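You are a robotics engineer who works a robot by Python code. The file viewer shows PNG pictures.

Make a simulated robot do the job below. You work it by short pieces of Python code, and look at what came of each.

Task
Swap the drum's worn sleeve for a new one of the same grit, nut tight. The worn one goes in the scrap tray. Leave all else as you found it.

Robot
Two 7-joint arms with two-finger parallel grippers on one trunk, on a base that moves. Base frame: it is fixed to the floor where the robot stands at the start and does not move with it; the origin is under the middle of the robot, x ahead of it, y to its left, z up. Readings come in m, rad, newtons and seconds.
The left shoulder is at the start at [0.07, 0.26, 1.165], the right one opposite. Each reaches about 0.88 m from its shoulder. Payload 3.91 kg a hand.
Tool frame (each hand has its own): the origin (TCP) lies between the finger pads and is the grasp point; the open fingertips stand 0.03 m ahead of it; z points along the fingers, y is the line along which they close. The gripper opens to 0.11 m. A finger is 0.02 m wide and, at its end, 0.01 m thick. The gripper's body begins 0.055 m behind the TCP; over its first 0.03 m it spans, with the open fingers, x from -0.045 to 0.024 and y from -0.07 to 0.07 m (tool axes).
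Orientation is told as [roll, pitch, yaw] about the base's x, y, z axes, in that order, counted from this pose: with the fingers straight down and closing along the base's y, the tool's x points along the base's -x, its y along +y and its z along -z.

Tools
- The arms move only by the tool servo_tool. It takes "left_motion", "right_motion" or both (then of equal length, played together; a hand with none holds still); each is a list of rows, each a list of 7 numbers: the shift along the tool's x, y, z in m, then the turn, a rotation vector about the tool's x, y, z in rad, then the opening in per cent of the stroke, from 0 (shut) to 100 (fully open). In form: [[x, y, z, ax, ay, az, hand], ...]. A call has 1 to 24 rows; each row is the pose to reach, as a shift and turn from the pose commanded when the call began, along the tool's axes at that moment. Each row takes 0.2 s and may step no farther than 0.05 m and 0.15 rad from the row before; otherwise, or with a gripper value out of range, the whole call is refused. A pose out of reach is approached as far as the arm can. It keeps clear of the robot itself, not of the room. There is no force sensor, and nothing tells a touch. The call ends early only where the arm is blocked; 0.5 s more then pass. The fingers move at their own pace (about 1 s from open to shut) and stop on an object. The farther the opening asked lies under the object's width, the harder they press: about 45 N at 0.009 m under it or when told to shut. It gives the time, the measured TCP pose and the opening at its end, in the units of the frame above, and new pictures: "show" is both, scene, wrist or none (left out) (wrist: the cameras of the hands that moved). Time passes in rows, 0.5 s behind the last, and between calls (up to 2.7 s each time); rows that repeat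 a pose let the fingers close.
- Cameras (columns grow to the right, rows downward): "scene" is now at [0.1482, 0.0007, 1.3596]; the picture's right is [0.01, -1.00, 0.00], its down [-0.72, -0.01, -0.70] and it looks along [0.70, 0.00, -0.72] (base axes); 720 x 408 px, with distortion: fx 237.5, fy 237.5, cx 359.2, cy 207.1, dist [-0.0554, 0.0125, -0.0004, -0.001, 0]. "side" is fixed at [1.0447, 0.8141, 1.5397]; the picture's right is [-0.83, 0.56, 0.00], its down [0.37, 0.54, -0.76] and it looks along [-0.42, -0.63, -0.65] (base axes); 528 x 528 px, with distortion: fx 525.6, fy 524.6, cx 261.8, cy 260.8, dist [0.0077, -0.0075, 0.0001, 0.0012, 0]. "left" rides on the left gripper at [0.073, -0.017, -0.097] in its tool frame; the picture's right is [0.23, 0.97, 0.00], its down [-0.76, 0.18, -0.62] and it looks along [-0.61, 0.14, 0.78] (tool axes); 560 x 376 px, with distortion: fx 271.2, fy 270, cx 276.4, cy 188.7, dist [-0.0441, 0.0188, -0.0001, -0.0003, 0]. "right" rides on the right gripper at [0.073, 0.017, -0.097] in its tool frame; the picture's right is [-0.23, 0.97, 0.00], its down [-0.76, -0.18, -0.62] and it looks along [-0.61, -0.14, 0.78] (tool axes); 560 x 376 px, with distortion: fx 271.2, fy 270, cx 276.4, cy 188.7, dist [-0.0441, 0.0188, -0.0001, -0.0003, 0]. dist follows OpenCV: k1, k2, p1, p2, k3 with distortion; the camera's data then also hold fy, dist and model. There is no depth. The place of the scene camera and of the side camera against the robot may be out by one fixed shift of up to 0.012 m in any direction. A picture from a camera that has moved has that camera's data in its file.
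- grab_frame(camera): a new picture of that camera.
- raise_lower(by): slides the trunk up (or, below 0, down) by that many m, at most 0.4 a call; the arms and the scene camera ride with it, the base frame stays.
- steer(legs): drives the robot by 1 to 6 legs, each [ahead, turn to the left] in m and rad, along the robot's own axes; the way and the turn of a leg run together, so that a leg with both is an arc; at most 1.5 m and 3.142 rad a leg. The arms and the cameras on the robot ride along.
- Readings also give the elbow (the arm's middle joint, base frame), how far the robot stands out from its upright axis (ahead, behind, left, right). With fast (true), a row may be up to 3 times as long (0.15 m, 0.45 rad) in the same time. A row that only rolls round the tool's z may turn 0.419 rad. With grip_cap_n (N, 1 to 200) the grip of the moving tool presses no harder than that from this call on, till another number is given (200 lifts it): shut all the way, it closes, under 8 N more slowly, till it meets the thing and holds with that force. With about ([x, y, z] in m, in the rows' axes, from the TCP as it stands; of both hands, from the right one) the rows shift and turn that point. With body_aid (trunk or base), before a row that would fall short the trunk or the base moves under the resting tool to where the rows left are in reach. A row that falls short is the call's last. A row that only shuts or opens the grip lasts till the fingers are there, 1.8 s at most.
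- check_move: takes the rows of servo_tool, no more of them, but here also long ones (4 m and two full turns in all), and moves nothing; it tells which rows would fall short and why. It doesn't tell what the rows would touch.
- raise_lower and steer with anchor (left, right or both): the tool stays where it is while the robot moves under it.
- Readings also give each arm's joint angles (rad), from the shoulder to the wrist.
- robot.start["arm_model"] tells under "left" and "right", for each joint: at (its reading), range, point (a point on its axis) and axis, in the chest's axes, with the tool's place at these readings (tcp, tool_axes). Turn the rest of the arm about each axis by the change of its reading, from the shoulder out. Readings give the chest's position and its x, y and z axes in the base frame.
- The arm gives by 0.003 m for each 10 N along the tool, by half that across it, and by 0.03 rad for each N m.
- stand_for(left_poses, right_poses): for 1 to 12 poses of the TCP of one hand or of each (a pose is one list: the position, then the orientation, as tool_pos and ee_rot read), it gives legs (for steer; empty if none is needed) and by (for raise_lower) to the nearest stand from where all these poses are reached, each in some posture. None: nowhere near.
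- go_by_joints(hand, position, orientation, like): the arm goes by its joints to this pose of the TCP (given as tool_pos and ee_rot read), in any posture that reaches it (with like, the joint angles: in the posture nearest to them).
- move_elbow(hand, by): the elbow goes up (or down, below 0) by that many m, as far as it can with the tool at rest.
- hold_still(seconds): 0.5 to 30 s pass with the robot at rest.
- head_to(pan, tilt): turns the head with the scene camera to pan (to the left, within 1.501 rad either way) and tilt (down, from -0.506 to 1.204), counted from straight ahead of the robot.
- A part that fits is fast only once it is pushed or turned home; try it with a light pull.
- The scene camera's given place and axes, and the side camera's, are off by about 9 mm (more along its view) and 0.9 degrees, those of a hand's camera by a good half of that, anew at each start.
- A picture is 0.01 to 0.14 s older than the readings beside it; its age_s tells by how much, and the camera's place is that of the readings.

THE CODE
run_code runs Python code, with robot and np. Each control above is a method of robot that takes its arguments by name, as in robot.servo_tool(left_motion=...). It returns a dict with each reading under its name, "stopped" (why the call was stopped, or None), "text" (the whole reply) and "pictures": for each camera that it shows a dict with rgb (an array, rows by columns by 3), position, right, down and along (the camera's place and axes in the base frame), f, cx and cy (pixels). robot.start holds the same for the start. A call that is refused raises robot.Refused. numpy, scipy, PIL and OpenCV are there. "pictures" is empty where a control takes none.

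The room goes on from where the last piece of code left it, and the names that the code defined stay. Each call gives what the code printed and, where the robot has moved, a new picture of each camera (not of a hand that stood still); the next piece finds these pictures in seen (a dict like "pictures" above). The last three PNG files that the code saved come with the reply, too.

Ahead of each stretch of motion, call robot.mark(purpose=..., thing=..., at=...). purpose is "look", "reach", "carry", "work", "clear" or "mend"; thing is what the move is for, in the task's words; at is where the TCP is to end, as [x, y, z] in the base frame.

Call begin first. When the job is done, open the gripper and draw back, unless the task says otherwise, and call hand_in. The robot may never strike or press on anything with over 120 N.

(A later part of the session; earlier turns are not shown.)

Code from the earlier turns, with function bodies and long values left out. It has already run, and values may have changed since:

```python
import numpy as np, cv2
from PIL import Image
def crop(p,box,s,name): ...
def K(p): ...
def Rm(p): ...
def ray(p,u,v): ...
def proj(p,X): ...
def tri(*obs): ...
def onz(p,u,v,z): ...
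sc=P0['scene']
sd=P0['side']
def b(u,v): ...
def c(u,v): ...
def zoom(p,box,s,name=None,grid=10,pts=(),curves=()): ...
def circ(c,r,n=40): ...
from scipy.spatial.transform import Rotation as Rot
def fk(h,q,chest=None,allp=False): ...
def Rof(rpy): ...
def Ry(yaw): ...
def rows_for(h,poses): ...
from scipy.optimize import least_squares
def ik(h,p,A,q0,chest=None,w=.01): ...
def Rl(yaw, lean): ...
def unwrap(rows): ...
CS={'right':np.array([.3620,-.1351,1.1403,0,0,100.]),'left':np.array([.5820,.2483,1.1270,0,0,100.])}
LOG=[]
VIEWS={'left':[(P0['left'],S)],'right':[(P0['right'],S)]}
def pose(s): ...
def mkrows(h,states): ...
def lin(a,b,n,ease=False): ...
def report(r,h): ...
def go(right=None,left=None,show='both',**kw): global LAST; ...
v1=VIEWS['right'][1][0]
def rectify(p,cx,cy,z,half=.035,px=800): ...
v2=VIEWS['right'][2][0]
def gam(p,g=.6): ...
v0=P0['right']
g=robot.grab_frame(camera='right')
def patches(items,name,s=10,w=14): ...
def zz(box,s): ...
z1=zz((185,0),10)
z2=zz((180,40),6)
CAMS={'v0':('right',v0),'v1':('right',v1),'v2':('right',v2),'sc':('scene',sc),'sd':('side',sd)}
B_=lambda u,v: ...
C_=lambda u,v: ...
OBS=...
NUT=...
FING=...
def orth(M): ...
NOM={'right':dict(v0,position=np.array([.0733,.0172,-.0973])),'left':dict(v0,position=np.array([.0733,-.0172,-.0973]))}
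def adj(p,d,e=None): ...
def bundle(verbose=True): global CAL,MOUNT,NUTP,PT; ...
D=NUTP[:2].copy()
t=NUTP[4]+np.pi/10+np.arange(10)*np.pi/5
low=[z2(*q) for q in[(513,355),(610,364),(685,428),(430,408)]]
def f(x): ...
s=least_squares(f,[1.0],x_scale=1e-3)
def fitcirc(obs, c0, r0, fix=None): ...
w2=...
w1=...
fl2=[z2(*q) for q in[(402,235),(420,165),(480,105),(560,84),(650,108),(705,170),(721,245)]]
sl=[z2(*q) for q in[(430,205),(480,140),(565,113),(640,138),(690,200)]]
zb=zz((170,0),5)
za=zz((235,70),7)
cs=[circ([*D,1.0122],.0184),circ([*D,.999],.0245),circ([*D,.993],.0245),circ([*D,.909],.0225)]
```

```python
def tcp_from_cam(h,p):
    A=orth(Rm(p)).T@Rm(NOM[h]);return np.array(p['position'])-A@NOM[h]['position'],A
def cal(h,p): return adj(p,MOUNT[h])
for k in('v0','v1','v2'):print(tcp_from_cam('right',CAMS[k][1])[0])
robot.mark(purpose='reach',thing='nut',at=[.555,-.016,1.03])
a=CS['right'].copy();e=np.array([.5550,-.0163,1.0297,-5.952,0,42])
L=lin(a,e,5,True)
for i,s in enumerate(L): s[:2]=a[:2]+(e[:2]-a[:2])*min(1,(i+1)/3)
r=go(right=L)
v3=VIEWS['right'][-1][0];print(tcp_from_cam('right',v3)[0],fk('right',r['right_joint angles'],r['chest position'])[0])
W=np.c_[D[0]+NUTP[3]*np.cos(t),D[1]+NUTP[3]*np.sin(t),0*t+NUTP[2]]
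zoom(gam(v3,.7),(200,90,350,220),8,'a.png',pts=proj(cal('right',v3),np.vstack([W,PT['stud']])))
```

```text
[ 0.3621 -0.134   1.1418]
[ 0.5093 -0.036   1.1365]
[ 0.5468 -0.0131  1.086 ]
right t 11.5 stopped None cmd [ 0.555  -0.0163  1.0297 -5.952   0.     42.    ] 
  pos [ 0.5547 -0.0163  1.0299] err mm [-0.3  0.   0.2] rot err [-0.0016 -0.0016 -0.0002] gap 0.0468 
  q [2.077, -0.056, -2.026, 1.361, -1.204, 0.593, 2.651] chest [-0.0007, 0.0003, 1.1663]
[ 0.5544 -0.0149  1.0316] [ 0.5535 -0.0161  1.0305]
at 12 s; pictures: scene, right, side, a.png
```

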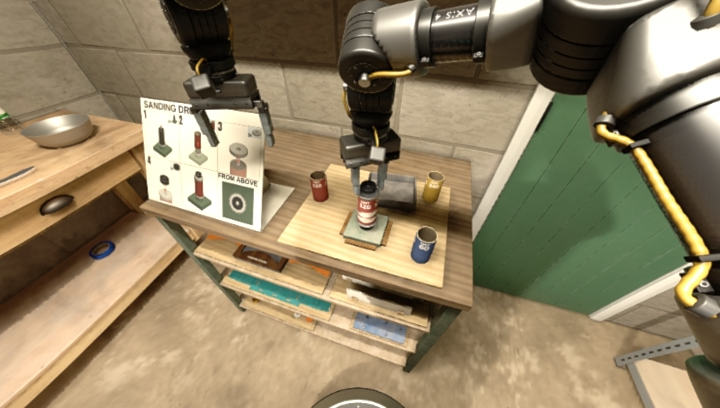

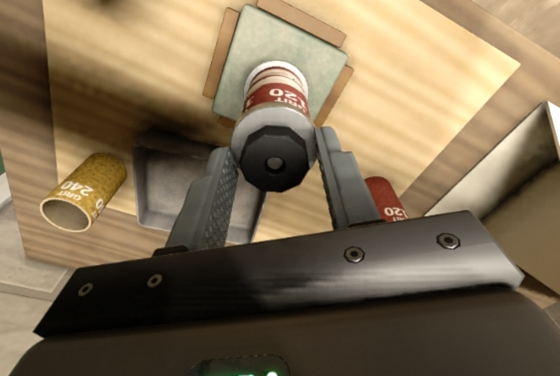

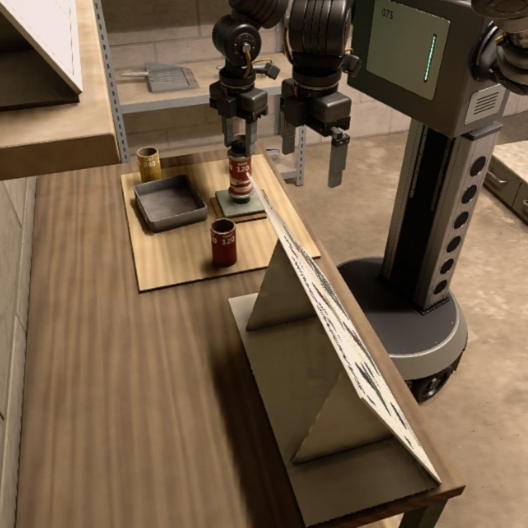

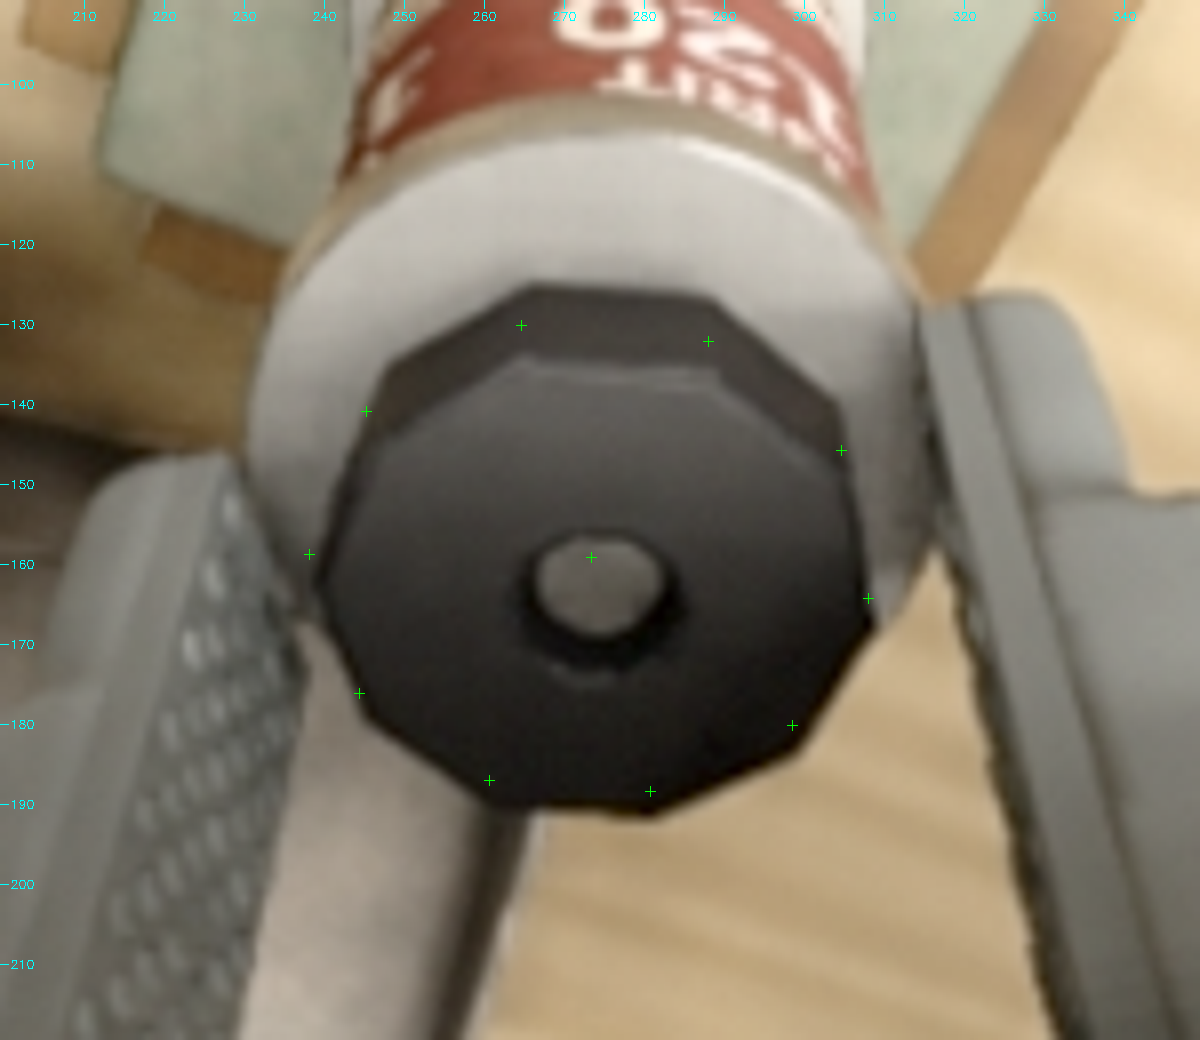

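```python
z3=zz((200,90),8)
NUT['v3']=[z3(*q) for q in[(524,354),(716,370),(846,478),(877,630),(800,754),(656,820),(492,808),(364,716),(320,585),(370,445)]]
CAMS['v3']=('right',v3);OBS['stud']['v3']=z3(600,584)
pp=cal('right',v3)
names=['bNL','cNl','cRn','cRf','cLn','foot','bFR','yel']
U=proj(pp,[PT[n] for n in names]);print(dict(zip(names,U.round(1).tolist())))
patches([(v3,u,max(v,14)) for u,v in U],'a.png')
zoom(gam(v3,.7),(30,185,110,240),10,'b.png')
```

```text
{'bNL': [520.5, 62.1], 'cNl': [345.3, 33.3], 'cRn': [225.5, 4.9], 'cRf': [201.8, 93.4], 'cLn': [352.9, 67.2], 'foot': [420.9, 217.6], 'bFR': [57.4, 191.7], 'yel': [64.4, 213.5]}
at 12 s; pictures: a.png, b.png
```

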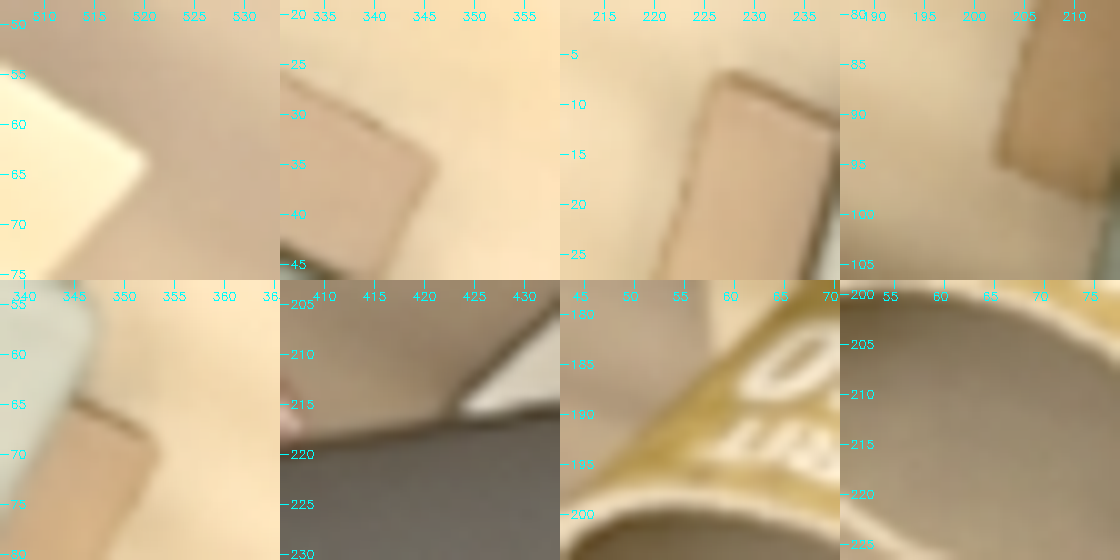

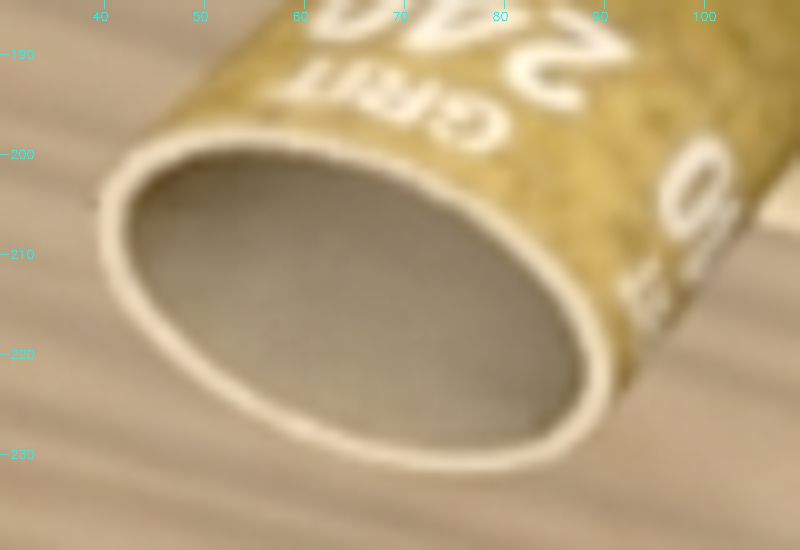

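```python
for n,uv in dict(bNL=(520.4,63.7),cNl=(346.5,35.3),cRn=(226.8,7.2),cRf=(202.4,94.8),cLn=(353.7,69.2),yel=(65,214.5)).items():OBS[n]['v3']=uv
FING['right']+=[(.0468,1,1,*z3(915,306)),(.0468,-1,1,*z3(232,452)),(.0468,-1,-1,*z3(309,665))]
def fused(h,p,r,cmd=None):
    t1,A1=tcp_from_cam(h,p);t2=np.array(r[h+'_tool_pos']);A2=Rof(r[h+'_ee_rot'])
    t3,A3=fk(h,r[h+'_joint angles'],r['chest position']);t3=t3+[.001,0,.0005]
    T=np.mean([t1,t2,t3],0);A=orth(A1+A3+.5*A2)
    q=dict(p);q['position']=T+A@NOM[h]['position'];M=Rm(NOM[h])@A.T;q.update(right=M[0],down=M[1],along=M[2]);return q
for i in range(4):
    CAMS['v%d'%i]=('right',fused('right',*VIEWS['right'][i]))
bundle()
def tool_of(h,cam):
    m=adj(NOM[h],MOUNT[h]);A=Rm(cam).T@Rm(m);return cam['position']-A@m['position'],A
for i in range(4):
    T,A=tool_of('right',CAL['v%d'%i]);print(T,'nut in tool',A.T@(NUTP[:3]-T))
```

```text
right 0.1099 1 1 [-0.0238 -0.3624]
right 0.1099 1 -1 [-0.0839 -0.6145]
right 0.1099 -1 1 [ 0.2266 -0.0162]
right 0.1099 -1 -1 [-0.2439  0.2537]
right 0.0882 1 1 [ 0.535  -0.1601]
right 0.0882 -1 1 [-0.0874 -0.2952]
right 0.0882 -1 -1 [ 0.0071 -0.1068]
right 0.0575 1 1 [-0.0546 -0.0904]
right 0.0575 -1 1 [ 0.6643 -0.3228]
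right 0.0575 -1 -1 [0.0959 0.0133]
right 0.0468 1 1 [-0.3088  1.1215]
right 0.0468 -1 1 [-0.4226  0.2255]
right 0.0468 -1 -1 [0.2115 0.7004]
cost 37.473144065432166 237
{'right': array([ 0.001 ,  0.0016, -0.0045, -0.0129, -0.0041,  0.0063]), 'scene': array([-0.0004,  0.0033,  0.0026, -0.0026, -0.001 ,  0.0024]), 'side': array([-0.0024,  0.0029,  0.0009,  0.0067,  0.0077,  0.0077])}
{'v0': array([ 0.1014, -0.0346,  0.1335,  0.1216,  0.0917,  0.135 ]), 'v1': array([ 0.0408,  0.4199,  0.0215, -0.0278,  0.1983,  0.1247]), 'v2': array([ 0.1783, -0.1339,  0.2873, -0.1212,  0.1835,  0.1435]), 'v3': array([-0.3404, -0.2334, -0.4284,  0.1441, -0.3466, -0.1914])}
{'bNL': array([0.5126, 0.2166, 0.8572]), 'bNR': array([ 0.3886, -0.1825,  0.8574]), 'bFL': array([0.8534, 0.1096, 0.8572]), 'bFR': array([ 0.7287, -0.2884,  0.8571]), 'stud': array([ 0.5546, -0.0156,  1.0103]), 'cNl': array([0.5081, 0.0419, 0.863 ]), 'cNr': array([ 0.4833, -0.035 ,  0.863 ]), 'cRn': array([ 0.4984, -0.0628,  0.863 ]), 'cRf': array([ 0.5754, -0.0867,  0.8631]), 'cLn': array([0.5351, 0.0561, 0.8631]), 'blue': array([ 0.4723, -0.1471,  0.9413]), 'yel': array([ 0.6804, -0.2107,  0.9414]), 'red': array([0.6779, 0.1215, 0.9416]), 'foot': array([0.7252, 0.2138, 0.8527])}
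nut [ 0.5545 -0.0157  1.0129  0.0184  0.0178] finger [0.0093 0.03   0.0003]
sd [0.0005 0.0004 0.001  0.0001 0.0054 0.0001 0.0005 0.0002]
[ 0.3625 -0.1347  1.1411] nut in tool [-0.1921  0.1187  0.1282]
[ 0.5098 -0.0359  1.1363] nut in tool [ 0.0408 -0.027   0.1235]
[ 0.5486 -0.014   1.0855] nut in tool [-0.0054 -0.0036  0.0725]
[ 0.5542 -0.016   1.0304] nut in tool [-0.0004  0.0002  0.0175]
at 12 s; pictures: none, as the robot has not moved
```

```python
D=NUTP[:2].copy()
robot.mark(purpose='work',thing='nut',at=[.555,-.016,1.03])
a=CS['right'].copy();a[5]=0
e=a.copy();e[3]+=1.256;e[2]+=.0003
r=go(right=[a]+lin(a,e,9))
zoom(gam(r['pictures']['right'],.7),(200,60,350,220),6,'a.png')
im=np.hstack([zoom(gam(p,.8),(205,125,275,230),7) for p in(LOG[-2][0]['pictures']['side'] if 'side' in LOG[-2][0]['pictures'] else sd,robot.grab_frame(camera='side')['pictures']['side'])]);Image.fromarray(im).save('b.png')
```

```text
right t 14.5 stopped None cmd [ 0.555  -0.0163  1.03   -4.696   0.      0.    ] 
  pos [ 0.5552 -0.0165  1.03  ] err mm [ 0.2 -0.2  0. ] rot err [-0.002  -0.     -0.0012] gap 0.0364 
  q [2.182, -0.098, -2.224, 1.421, -0.941, 0.702, 1.525] chest [0.0008, 0.0006, 1.1665]
at 15 s; pictures: scene, right, side, a.png, b.png
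```

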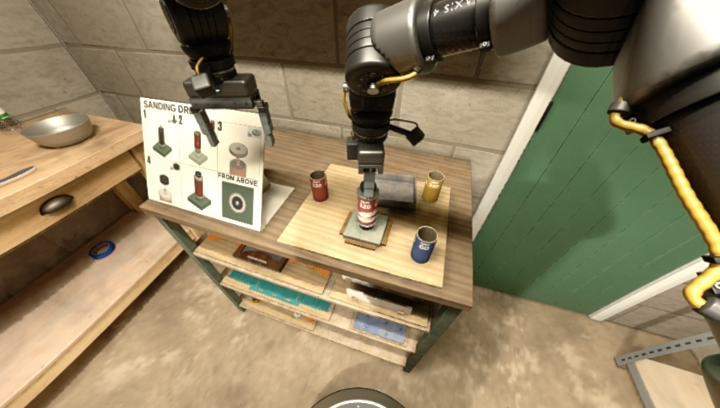

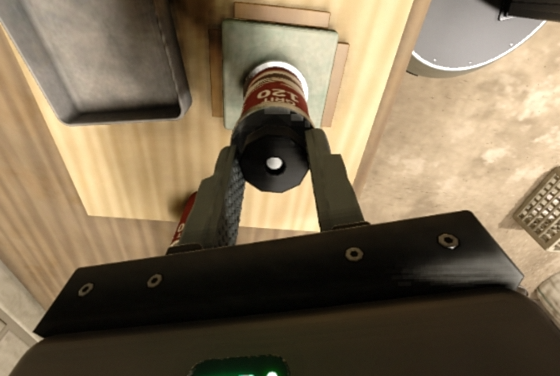

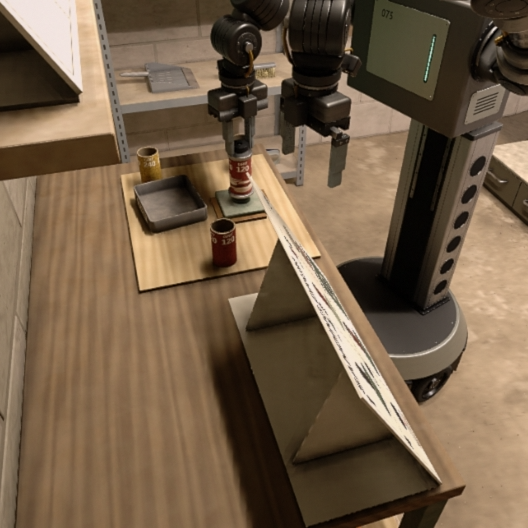

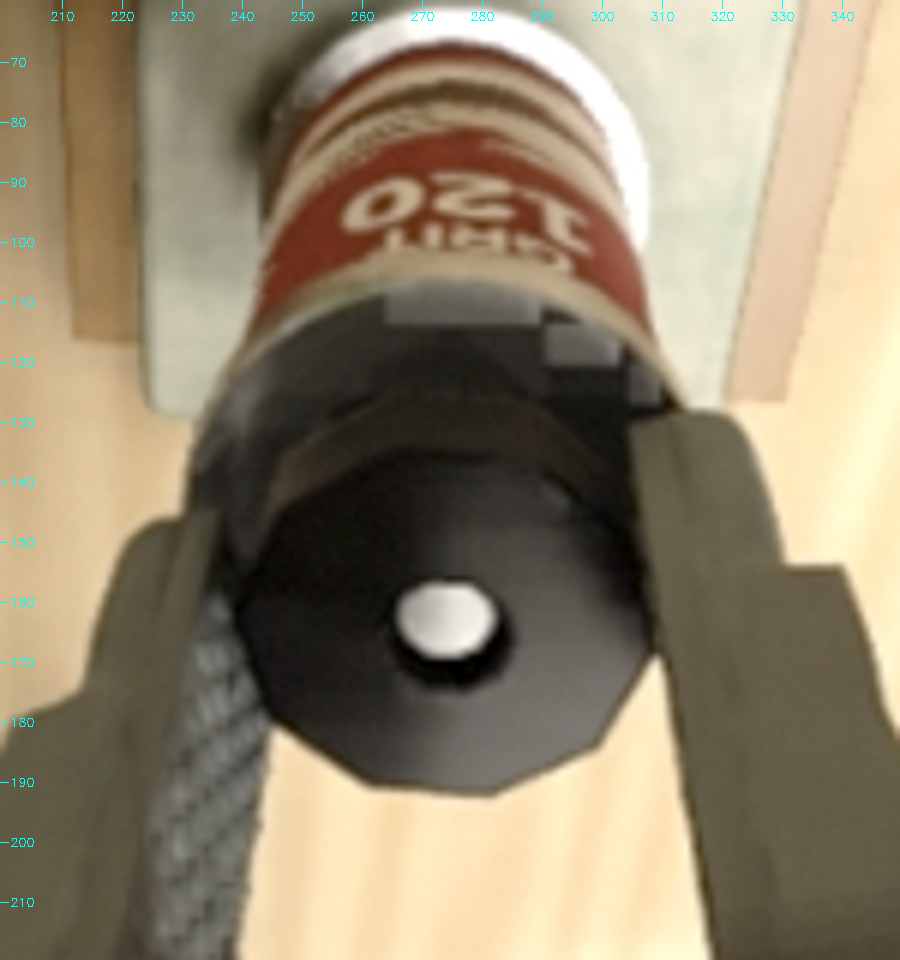

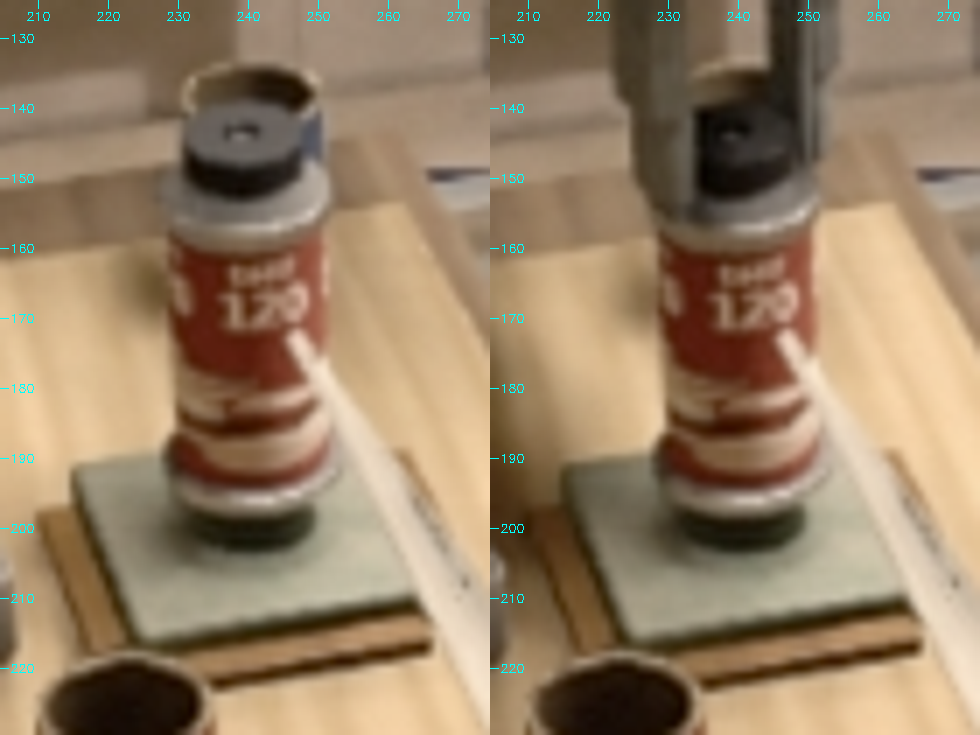

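```python
print([l for l in LAST['text'].split('\n') if 'allow' in l])
a=CS['right'].copy();e=a.copy();e[3]=-0.36;e[2]+=.0016
try:
    r=go(right=lin(a,e,13))
except robot.Refused as ex:
    print('refused',ex)
else:
    zoom(gam(r['pictures']['right'],.7),(200,60,350,220),6,'a.png')
    im=np.hstack([zoom(gam(p,.8),(205,125,275,230),7) for p in(sd,robot.grab_frame(camera='side')['pictures']['side'])]);Image.fromarray(im).save('b.png')
    print([l for l in LAST['text'].split('\n') if 'allow' in l])
```

```text
["right joints allow a turn about the tool's z of: [1.571, -4.712]"]
right t 17.5 stopped None cmd [ 0.555  -0.0163  1.0316 -0.36    0.      0.    ] 
  pos [ 0.5562 -0.0155  1.0322] err mm [1.2 0.8 0.6] rot err [-0.0008  0.0035 -0.001 ] gap 0.0364 
  q [2.241, -0.133, -2.347, 1.452, -0.754, 0.756, -2.714] chest [-0.0002, 0.0007, 1.1655]
["right joints allow a turn about the tool's z of: [5.934, -0.349]"]
at 18 s; pictures: scene, right, side, a.png, b.png
```

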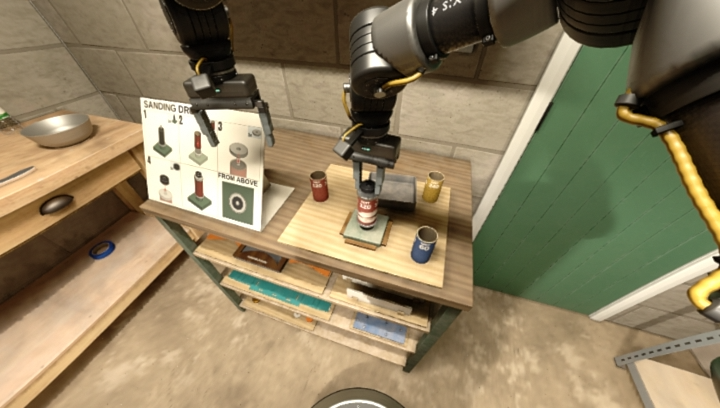

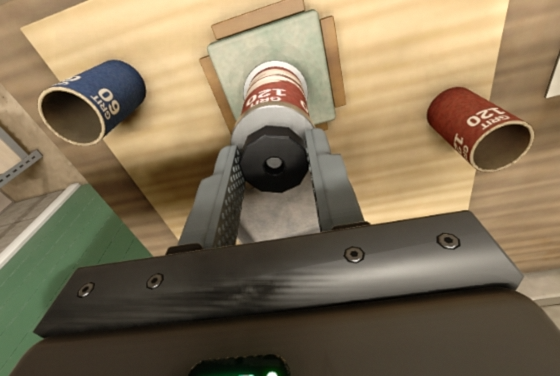

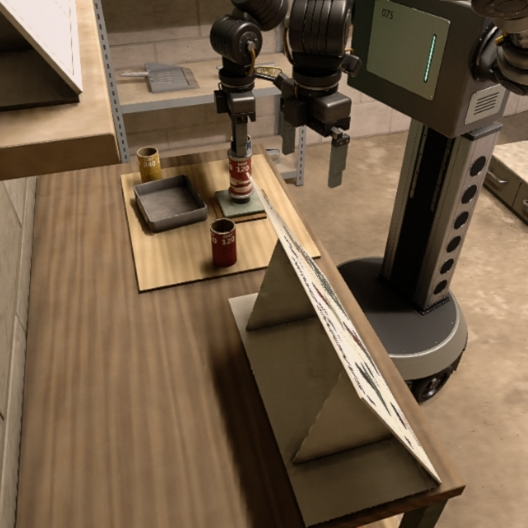

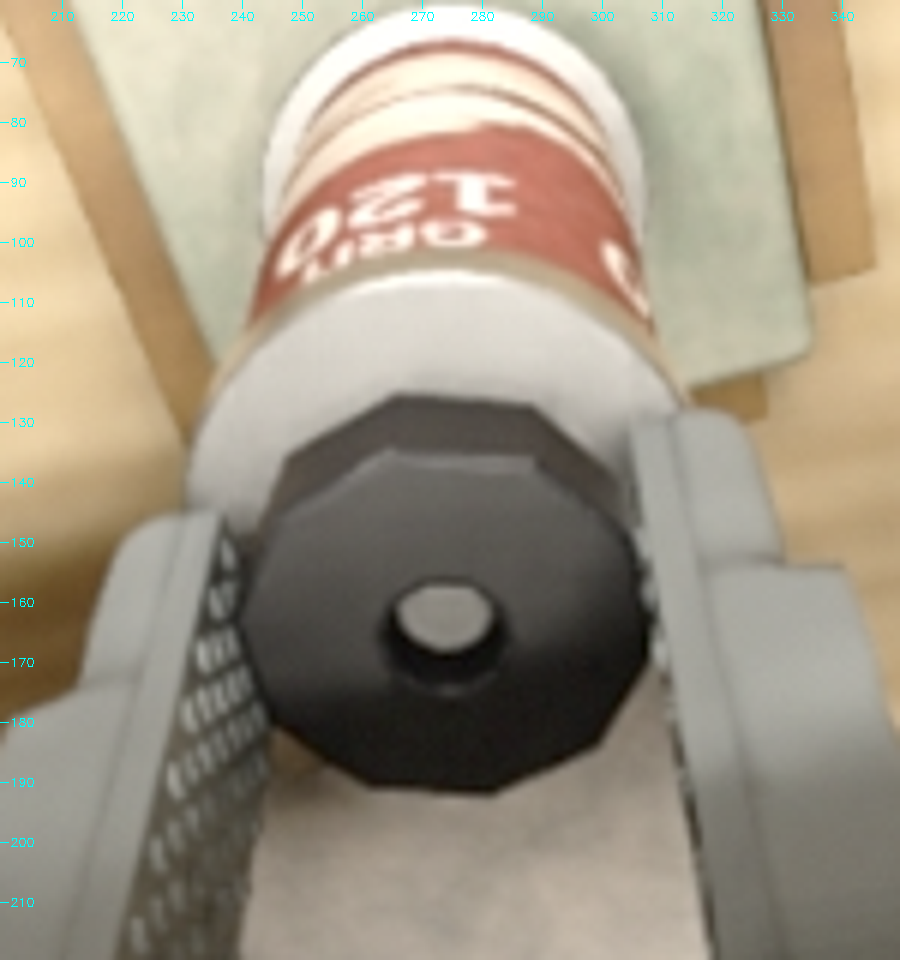

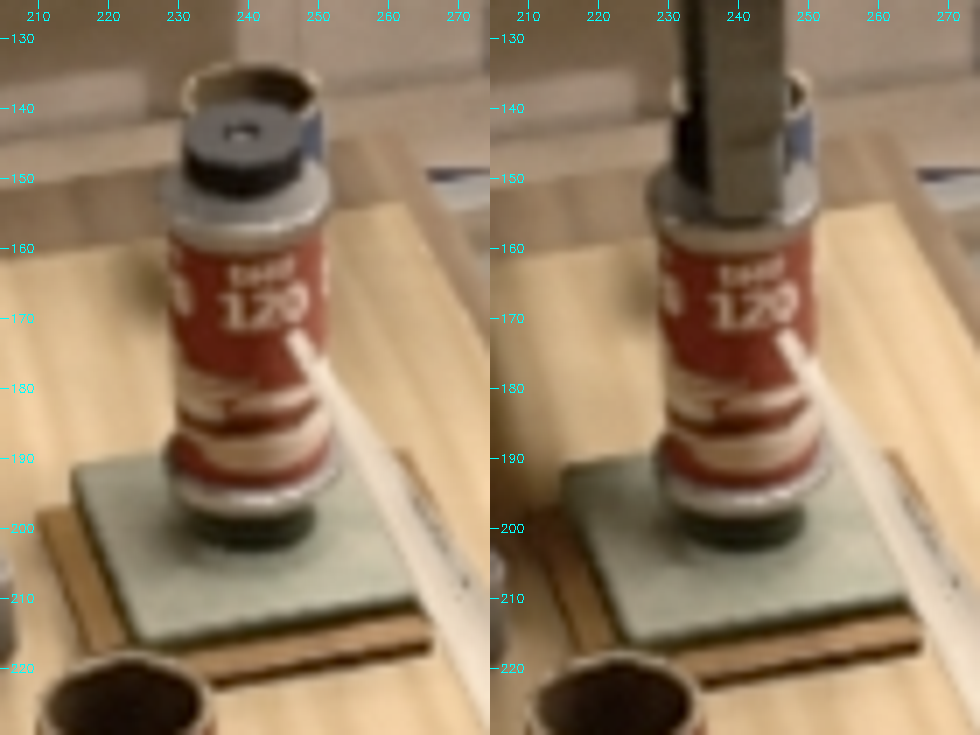

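```python
pa=LAST['pictures']['right']
a=CS['right'].copy();e=a.copy();e[3]=-0.20;e[2]+=.0028
r=go(right=lin(a,e,2))
pb=r['pictures']['right']
def side(): return robot.grab_frame(camera='side')['pictures']['side']
def cmp(ps,box,s,name,g=.7): Image.fromarray(np.hstack([zoom(gam(p,g),box,s) for p in ps])).save(name)
cmp([v3,pa,pb],(245,95,305,200),8,'a.png')
cmp([sd,side()],(205,125,275,230),7,'b.png')
```

```text
right t 18.3 stopped None cmd [ 0.555  -0.0163  1.0344 -0.2     0.      0.    ] 
  pos [ 0.5562 -0.0156  1.0322] err mm [ 1.2  0.7 -2.2] rot err [0.002  0.0047 0.001 ] gap 0.0363 
  q [2.258, -0.141, -2.377, 1.463, -0.707, 0.766, -2.85] chest [0.0006, 0.0007, 1.1659]
at 18 s; pictures: scene, right, side, a.png, b.png
```

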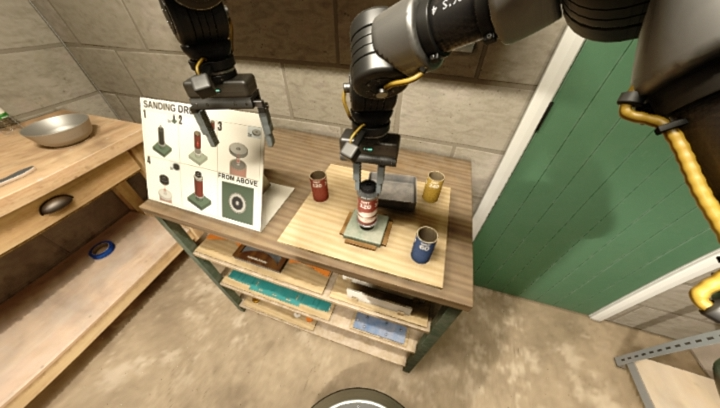

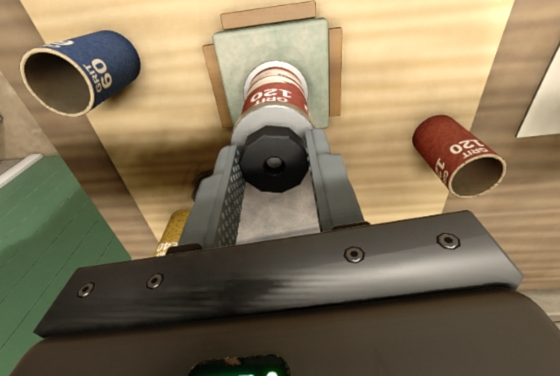

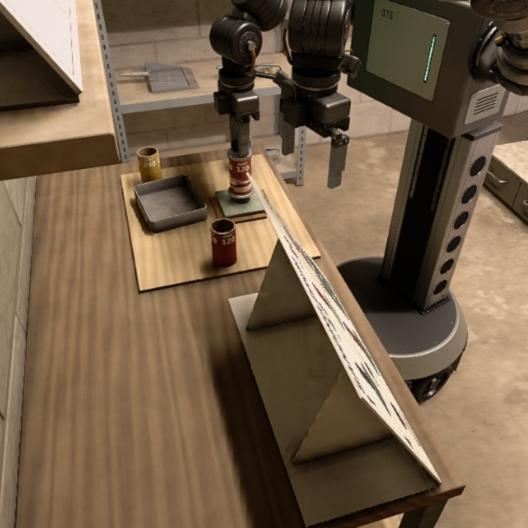

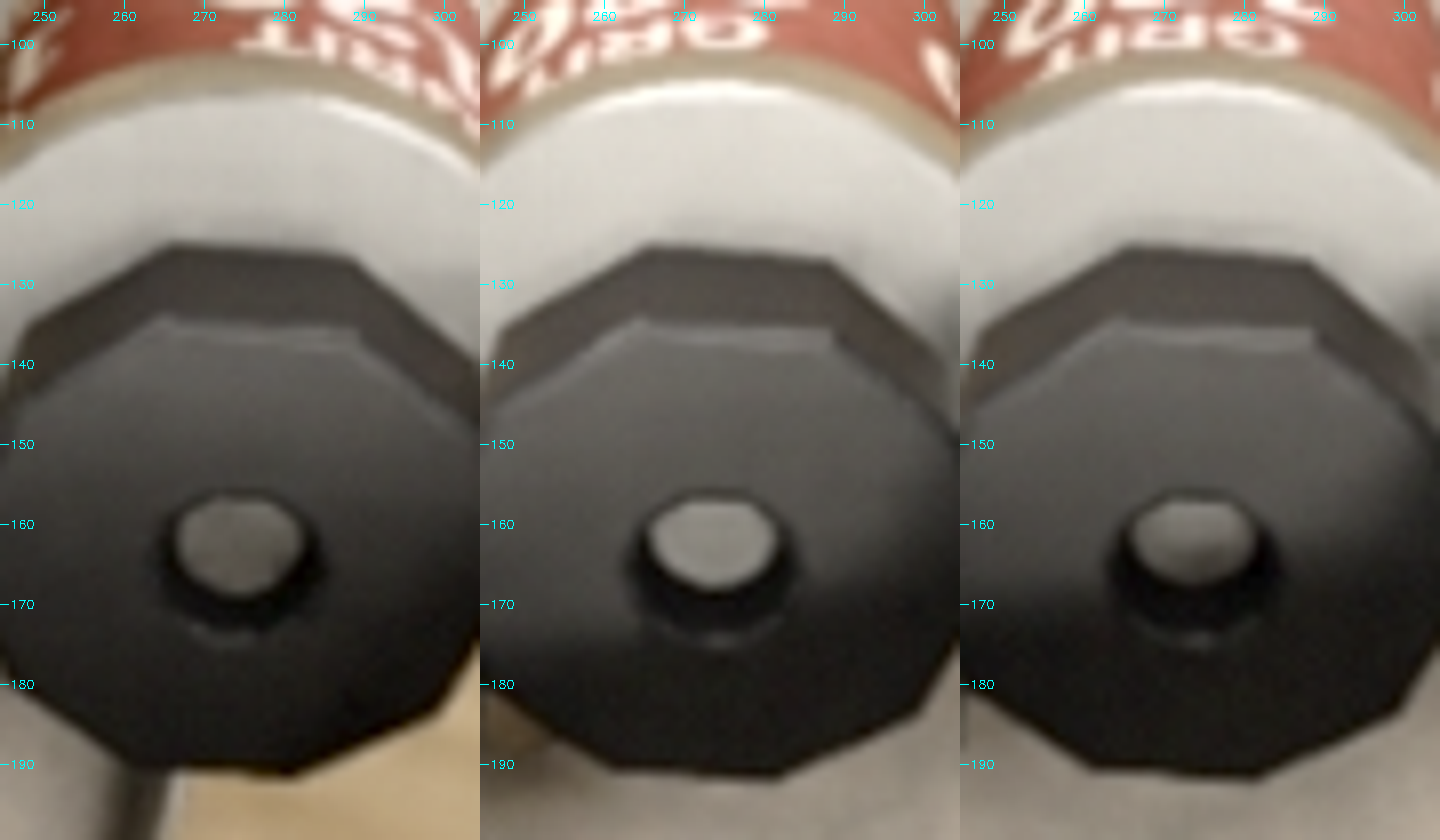

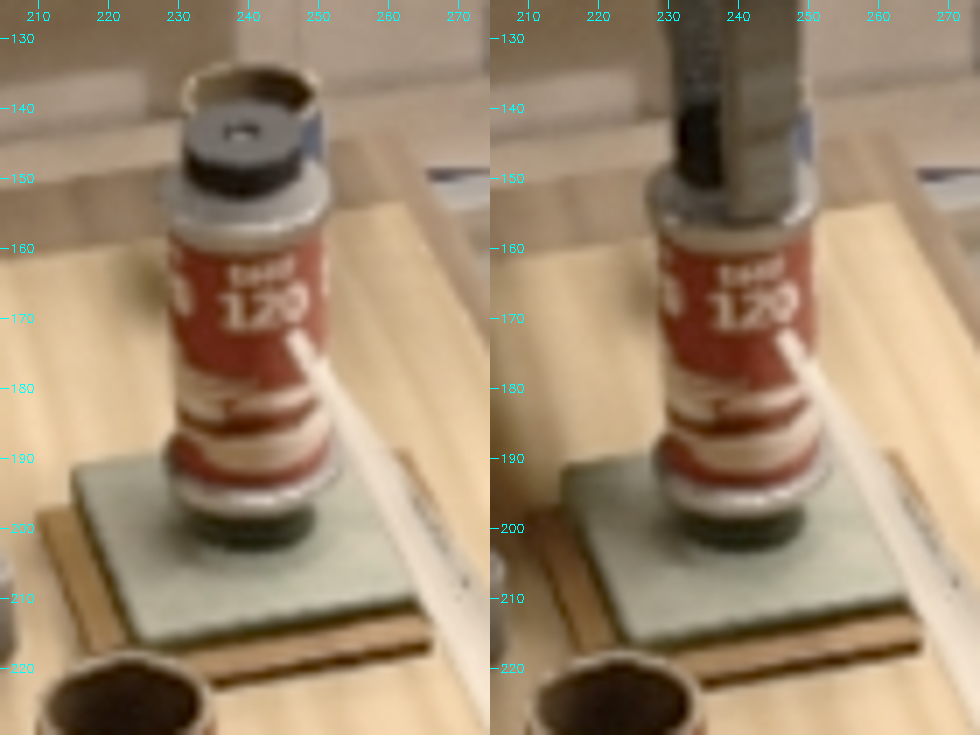

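```python
TURN=5.752
def regrip(yaw,z,op=43,n=None):
    a=CS['right'].copy();a[2]=z;a[5]=op
    e=a.copy();e[3]=yaw;n=n or int(np.ceil(abs(yaw-a[3])/.41))
    c_=e.copy();c_[5]=0
    return [a,a]+lin(a,e,n)+[c_]
robot.mark(purpose='work',thing='nut',at=[.555,-.016,1.036])
r=go(right=regrip(-0.2-9*np.pi/5,1.0316));pa=r['pictures']['right']
a=CS['right'].copy();e=a.copy();e[3]=-0.2;e[2]=1.0362
if not r['stopped'] and abs(r['right_finger_gap']-.0364)<.002:
    r=go(right=lin(a,e,14));TURN+=e[3]-a[3];pb=r['pictures']['right']
    cmp([v3,pa,pb],(245,95,305,200),8,'a.png')
    cmp([sd,side()],(205,125,275,230),7,'b.png')
```

```text
right t 23.4 stopped None cmd [ 0.555  -0.0163  1.0316 -5.8549  0.      0.    ] 
  pos [ 0.5556 -0.0157  1.0345] err mm [0.6 0.6 2.9] rot err [-0.0006 -0.0036  0.0027] gap 0.0342 
  q [2.054, -0.051, -1.972, 1.333, -1.272, 0.565, 2.515] chest [0.0005, -0.0002, 1.167]
at 23 s; pictures: scene, right, side
```

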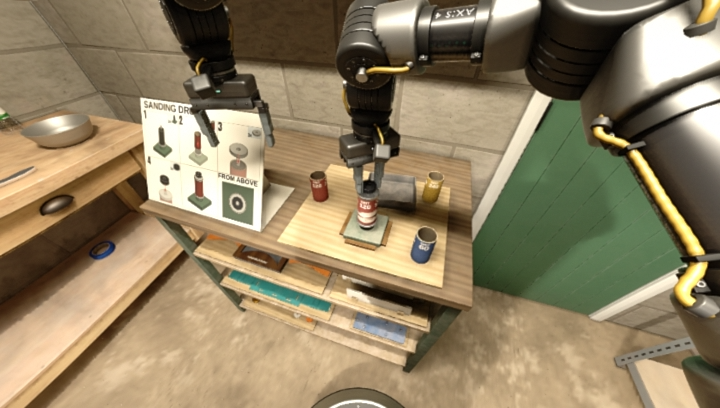

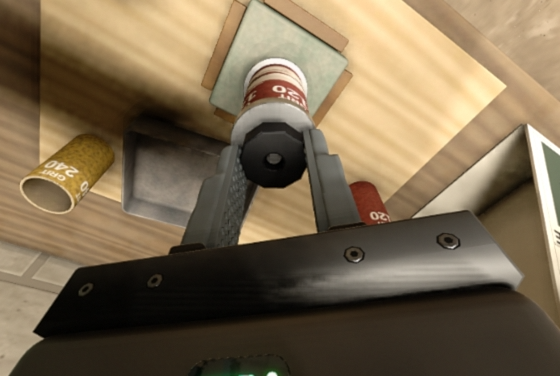

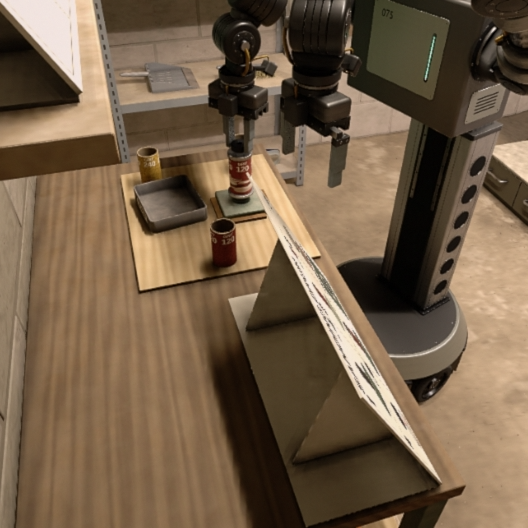

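```python
cmp([pb,pa],(215,95,335,205),6,'a.png')
print(LAST['text'])
print(tcp_from_cam('right',pa)[0],fk('right',r['right_joint angles'],r['chest position'])[0])
```

```text
time: 23.4
left_tool_pos: [0.582, 0.2496, 1.1284]
left_ee_rot: [0.001, 0.0, 0.0]
left_finger_gap: 0.1101
left_joint angles: [2.243, 0.353, -2.114, 1.353, -1.457, 0.667, 2.433]
left_elbow: [0.364, 0.3661, 1.3809]
right_tool_pos: [0.5556, -0.0157, 1.0345]
right_ee_rot: [-0.002, -0.003, 0.431]
right_finger_gap: 0.0342
right_joint angles: [2.054, -0.051, -1.972, 1.333, -1.272, 0.565, 2.515]
right_elbow: [0.4113, -0.2104, 1.3298]
right joints allow a turn about the tool's z of: [0.524, -5.934]
trunk travel left (down, up): [-0.675, 0.265]
robot x, y, heading: [0.0037, 0.0004, 0.005]
stands out: [0.636, 0.284, 0.449, 0.323]
chest position: [0.0005, -0.0002, 1.167]
chest axes: [[1.0, 0.0, 0.0], [0.0, 1.0, -0.0001], [0.0, 0.0001, 1.0]]
head pan, tilt: [0.007, 0.798]
[ 0.5548 -0.0143  1.035 ] [ 0.5562 -0.0158  1.0351]
at 23 s; pictures: a.png
```

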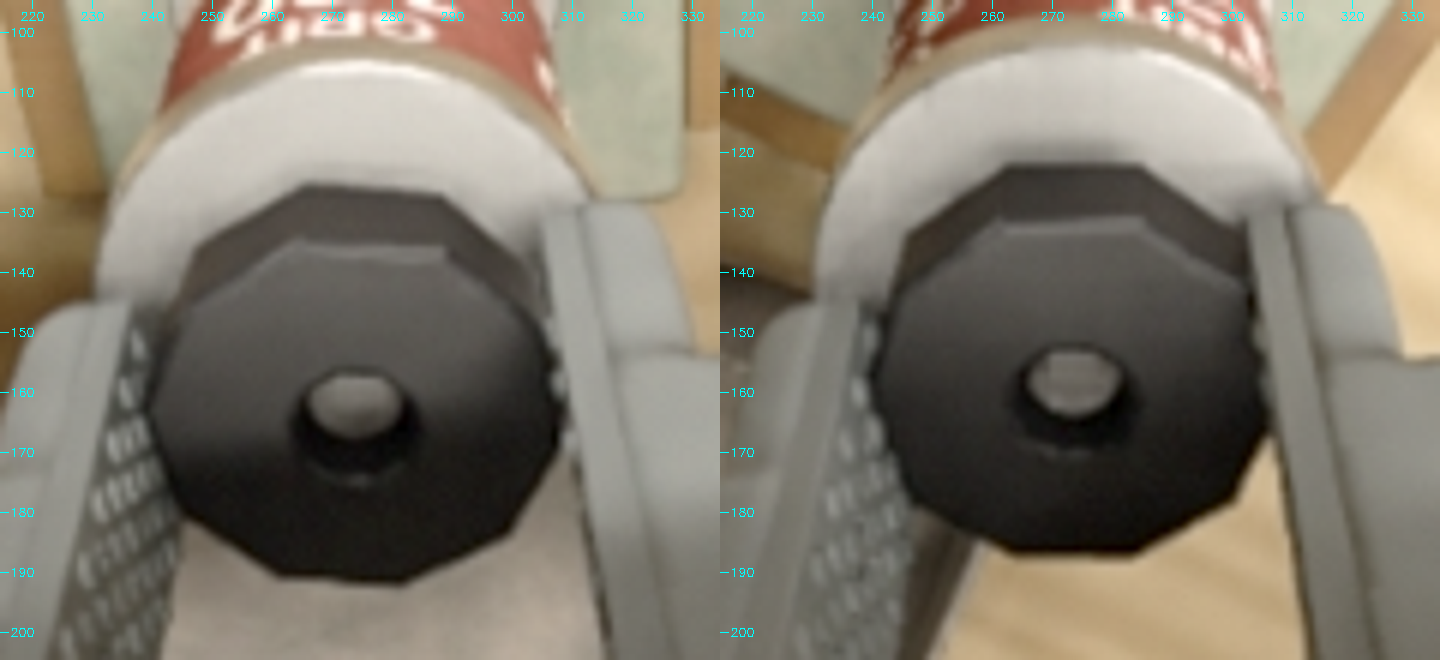

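```python
a=CS['right'].copy();a[2]=1.0350;e=a.copy();e[3]=-0.2;e[2]=1.0392
r=go(right=lin(a,e,15));TURN+=e[3]-a[3]-.09;pb=r['pictures']['right']
print(tcp_from_cam('right',pb)[0],fk('right',r['right_joint angles'],r['chest position'])[0])
cmp([v3,pa,pb],(245,95,305,200),8,'a.png')
cmp([sd,side()],(205,125,275,230),7,'b.png')
```

```text
Traceback (most recent call last):
  File "code22", line 3, in <module>
    r=go(right=lin(a,e,15));TURN+=e[3]-a[3]-.09;pb=r['pictures']['right']
  File "code7", line 23, in go
    r=robot.servo_tool(**a,show=show,**kw);LAST=r
Refused: row 1 steps farther than a row can; nothing moved
at 23 s; pictures: scene, side
```

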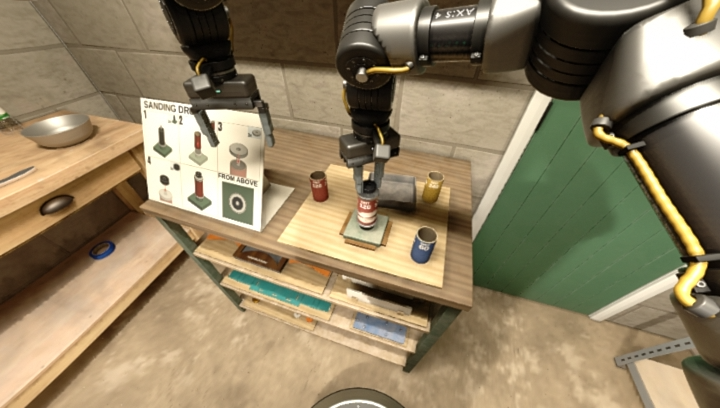

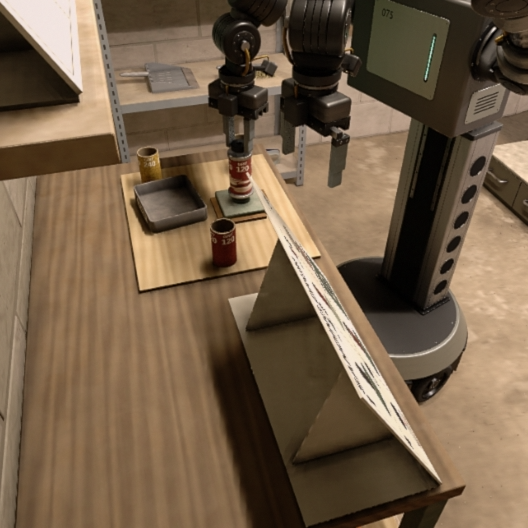

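```python
y0=CS['right'][3]
a=CS['right'].copy();a[2]=1.0350;a[3]+=.14;e=a.copy();e[3]=-0.2;e[2]=1.0392
r=go(right=[a]+lin(a,e,15));TURN+=e[3]-y0-.09;pb=r['pictures']['right']
print(tcp_from_cam('right',pb)[0],fk('right',r['right_joint angles'],r['chest position'])[0])
cmp([v3,pa,pb],(245,95,305,200),8,'a.png')
cmp([sd,side()],(205,125,275,230),7,'b.png')
```

```text
right t 27.1 stopped None cmd [ 0.555  -0.0163  1.0392 -0.2     0.      0.    ] 
  pos [ 0.556  -0.0169  1.035 ] err mm [ 1.  -0.6 -4.2] rot err [-0.0053 -0.001   0.006 ] gap 0.0342 
  q [2.265, -0.147, -2.372, 1.45, -0.723, 0.777, -2.862] chest [0.0018, -0.0014, 1.1646]
[ 0.5568 -0.0146  1.0357] [ 0.557  -0.0166  1.0372]
at 27 s; pictures: scene, right, side, a.png, b.png
```

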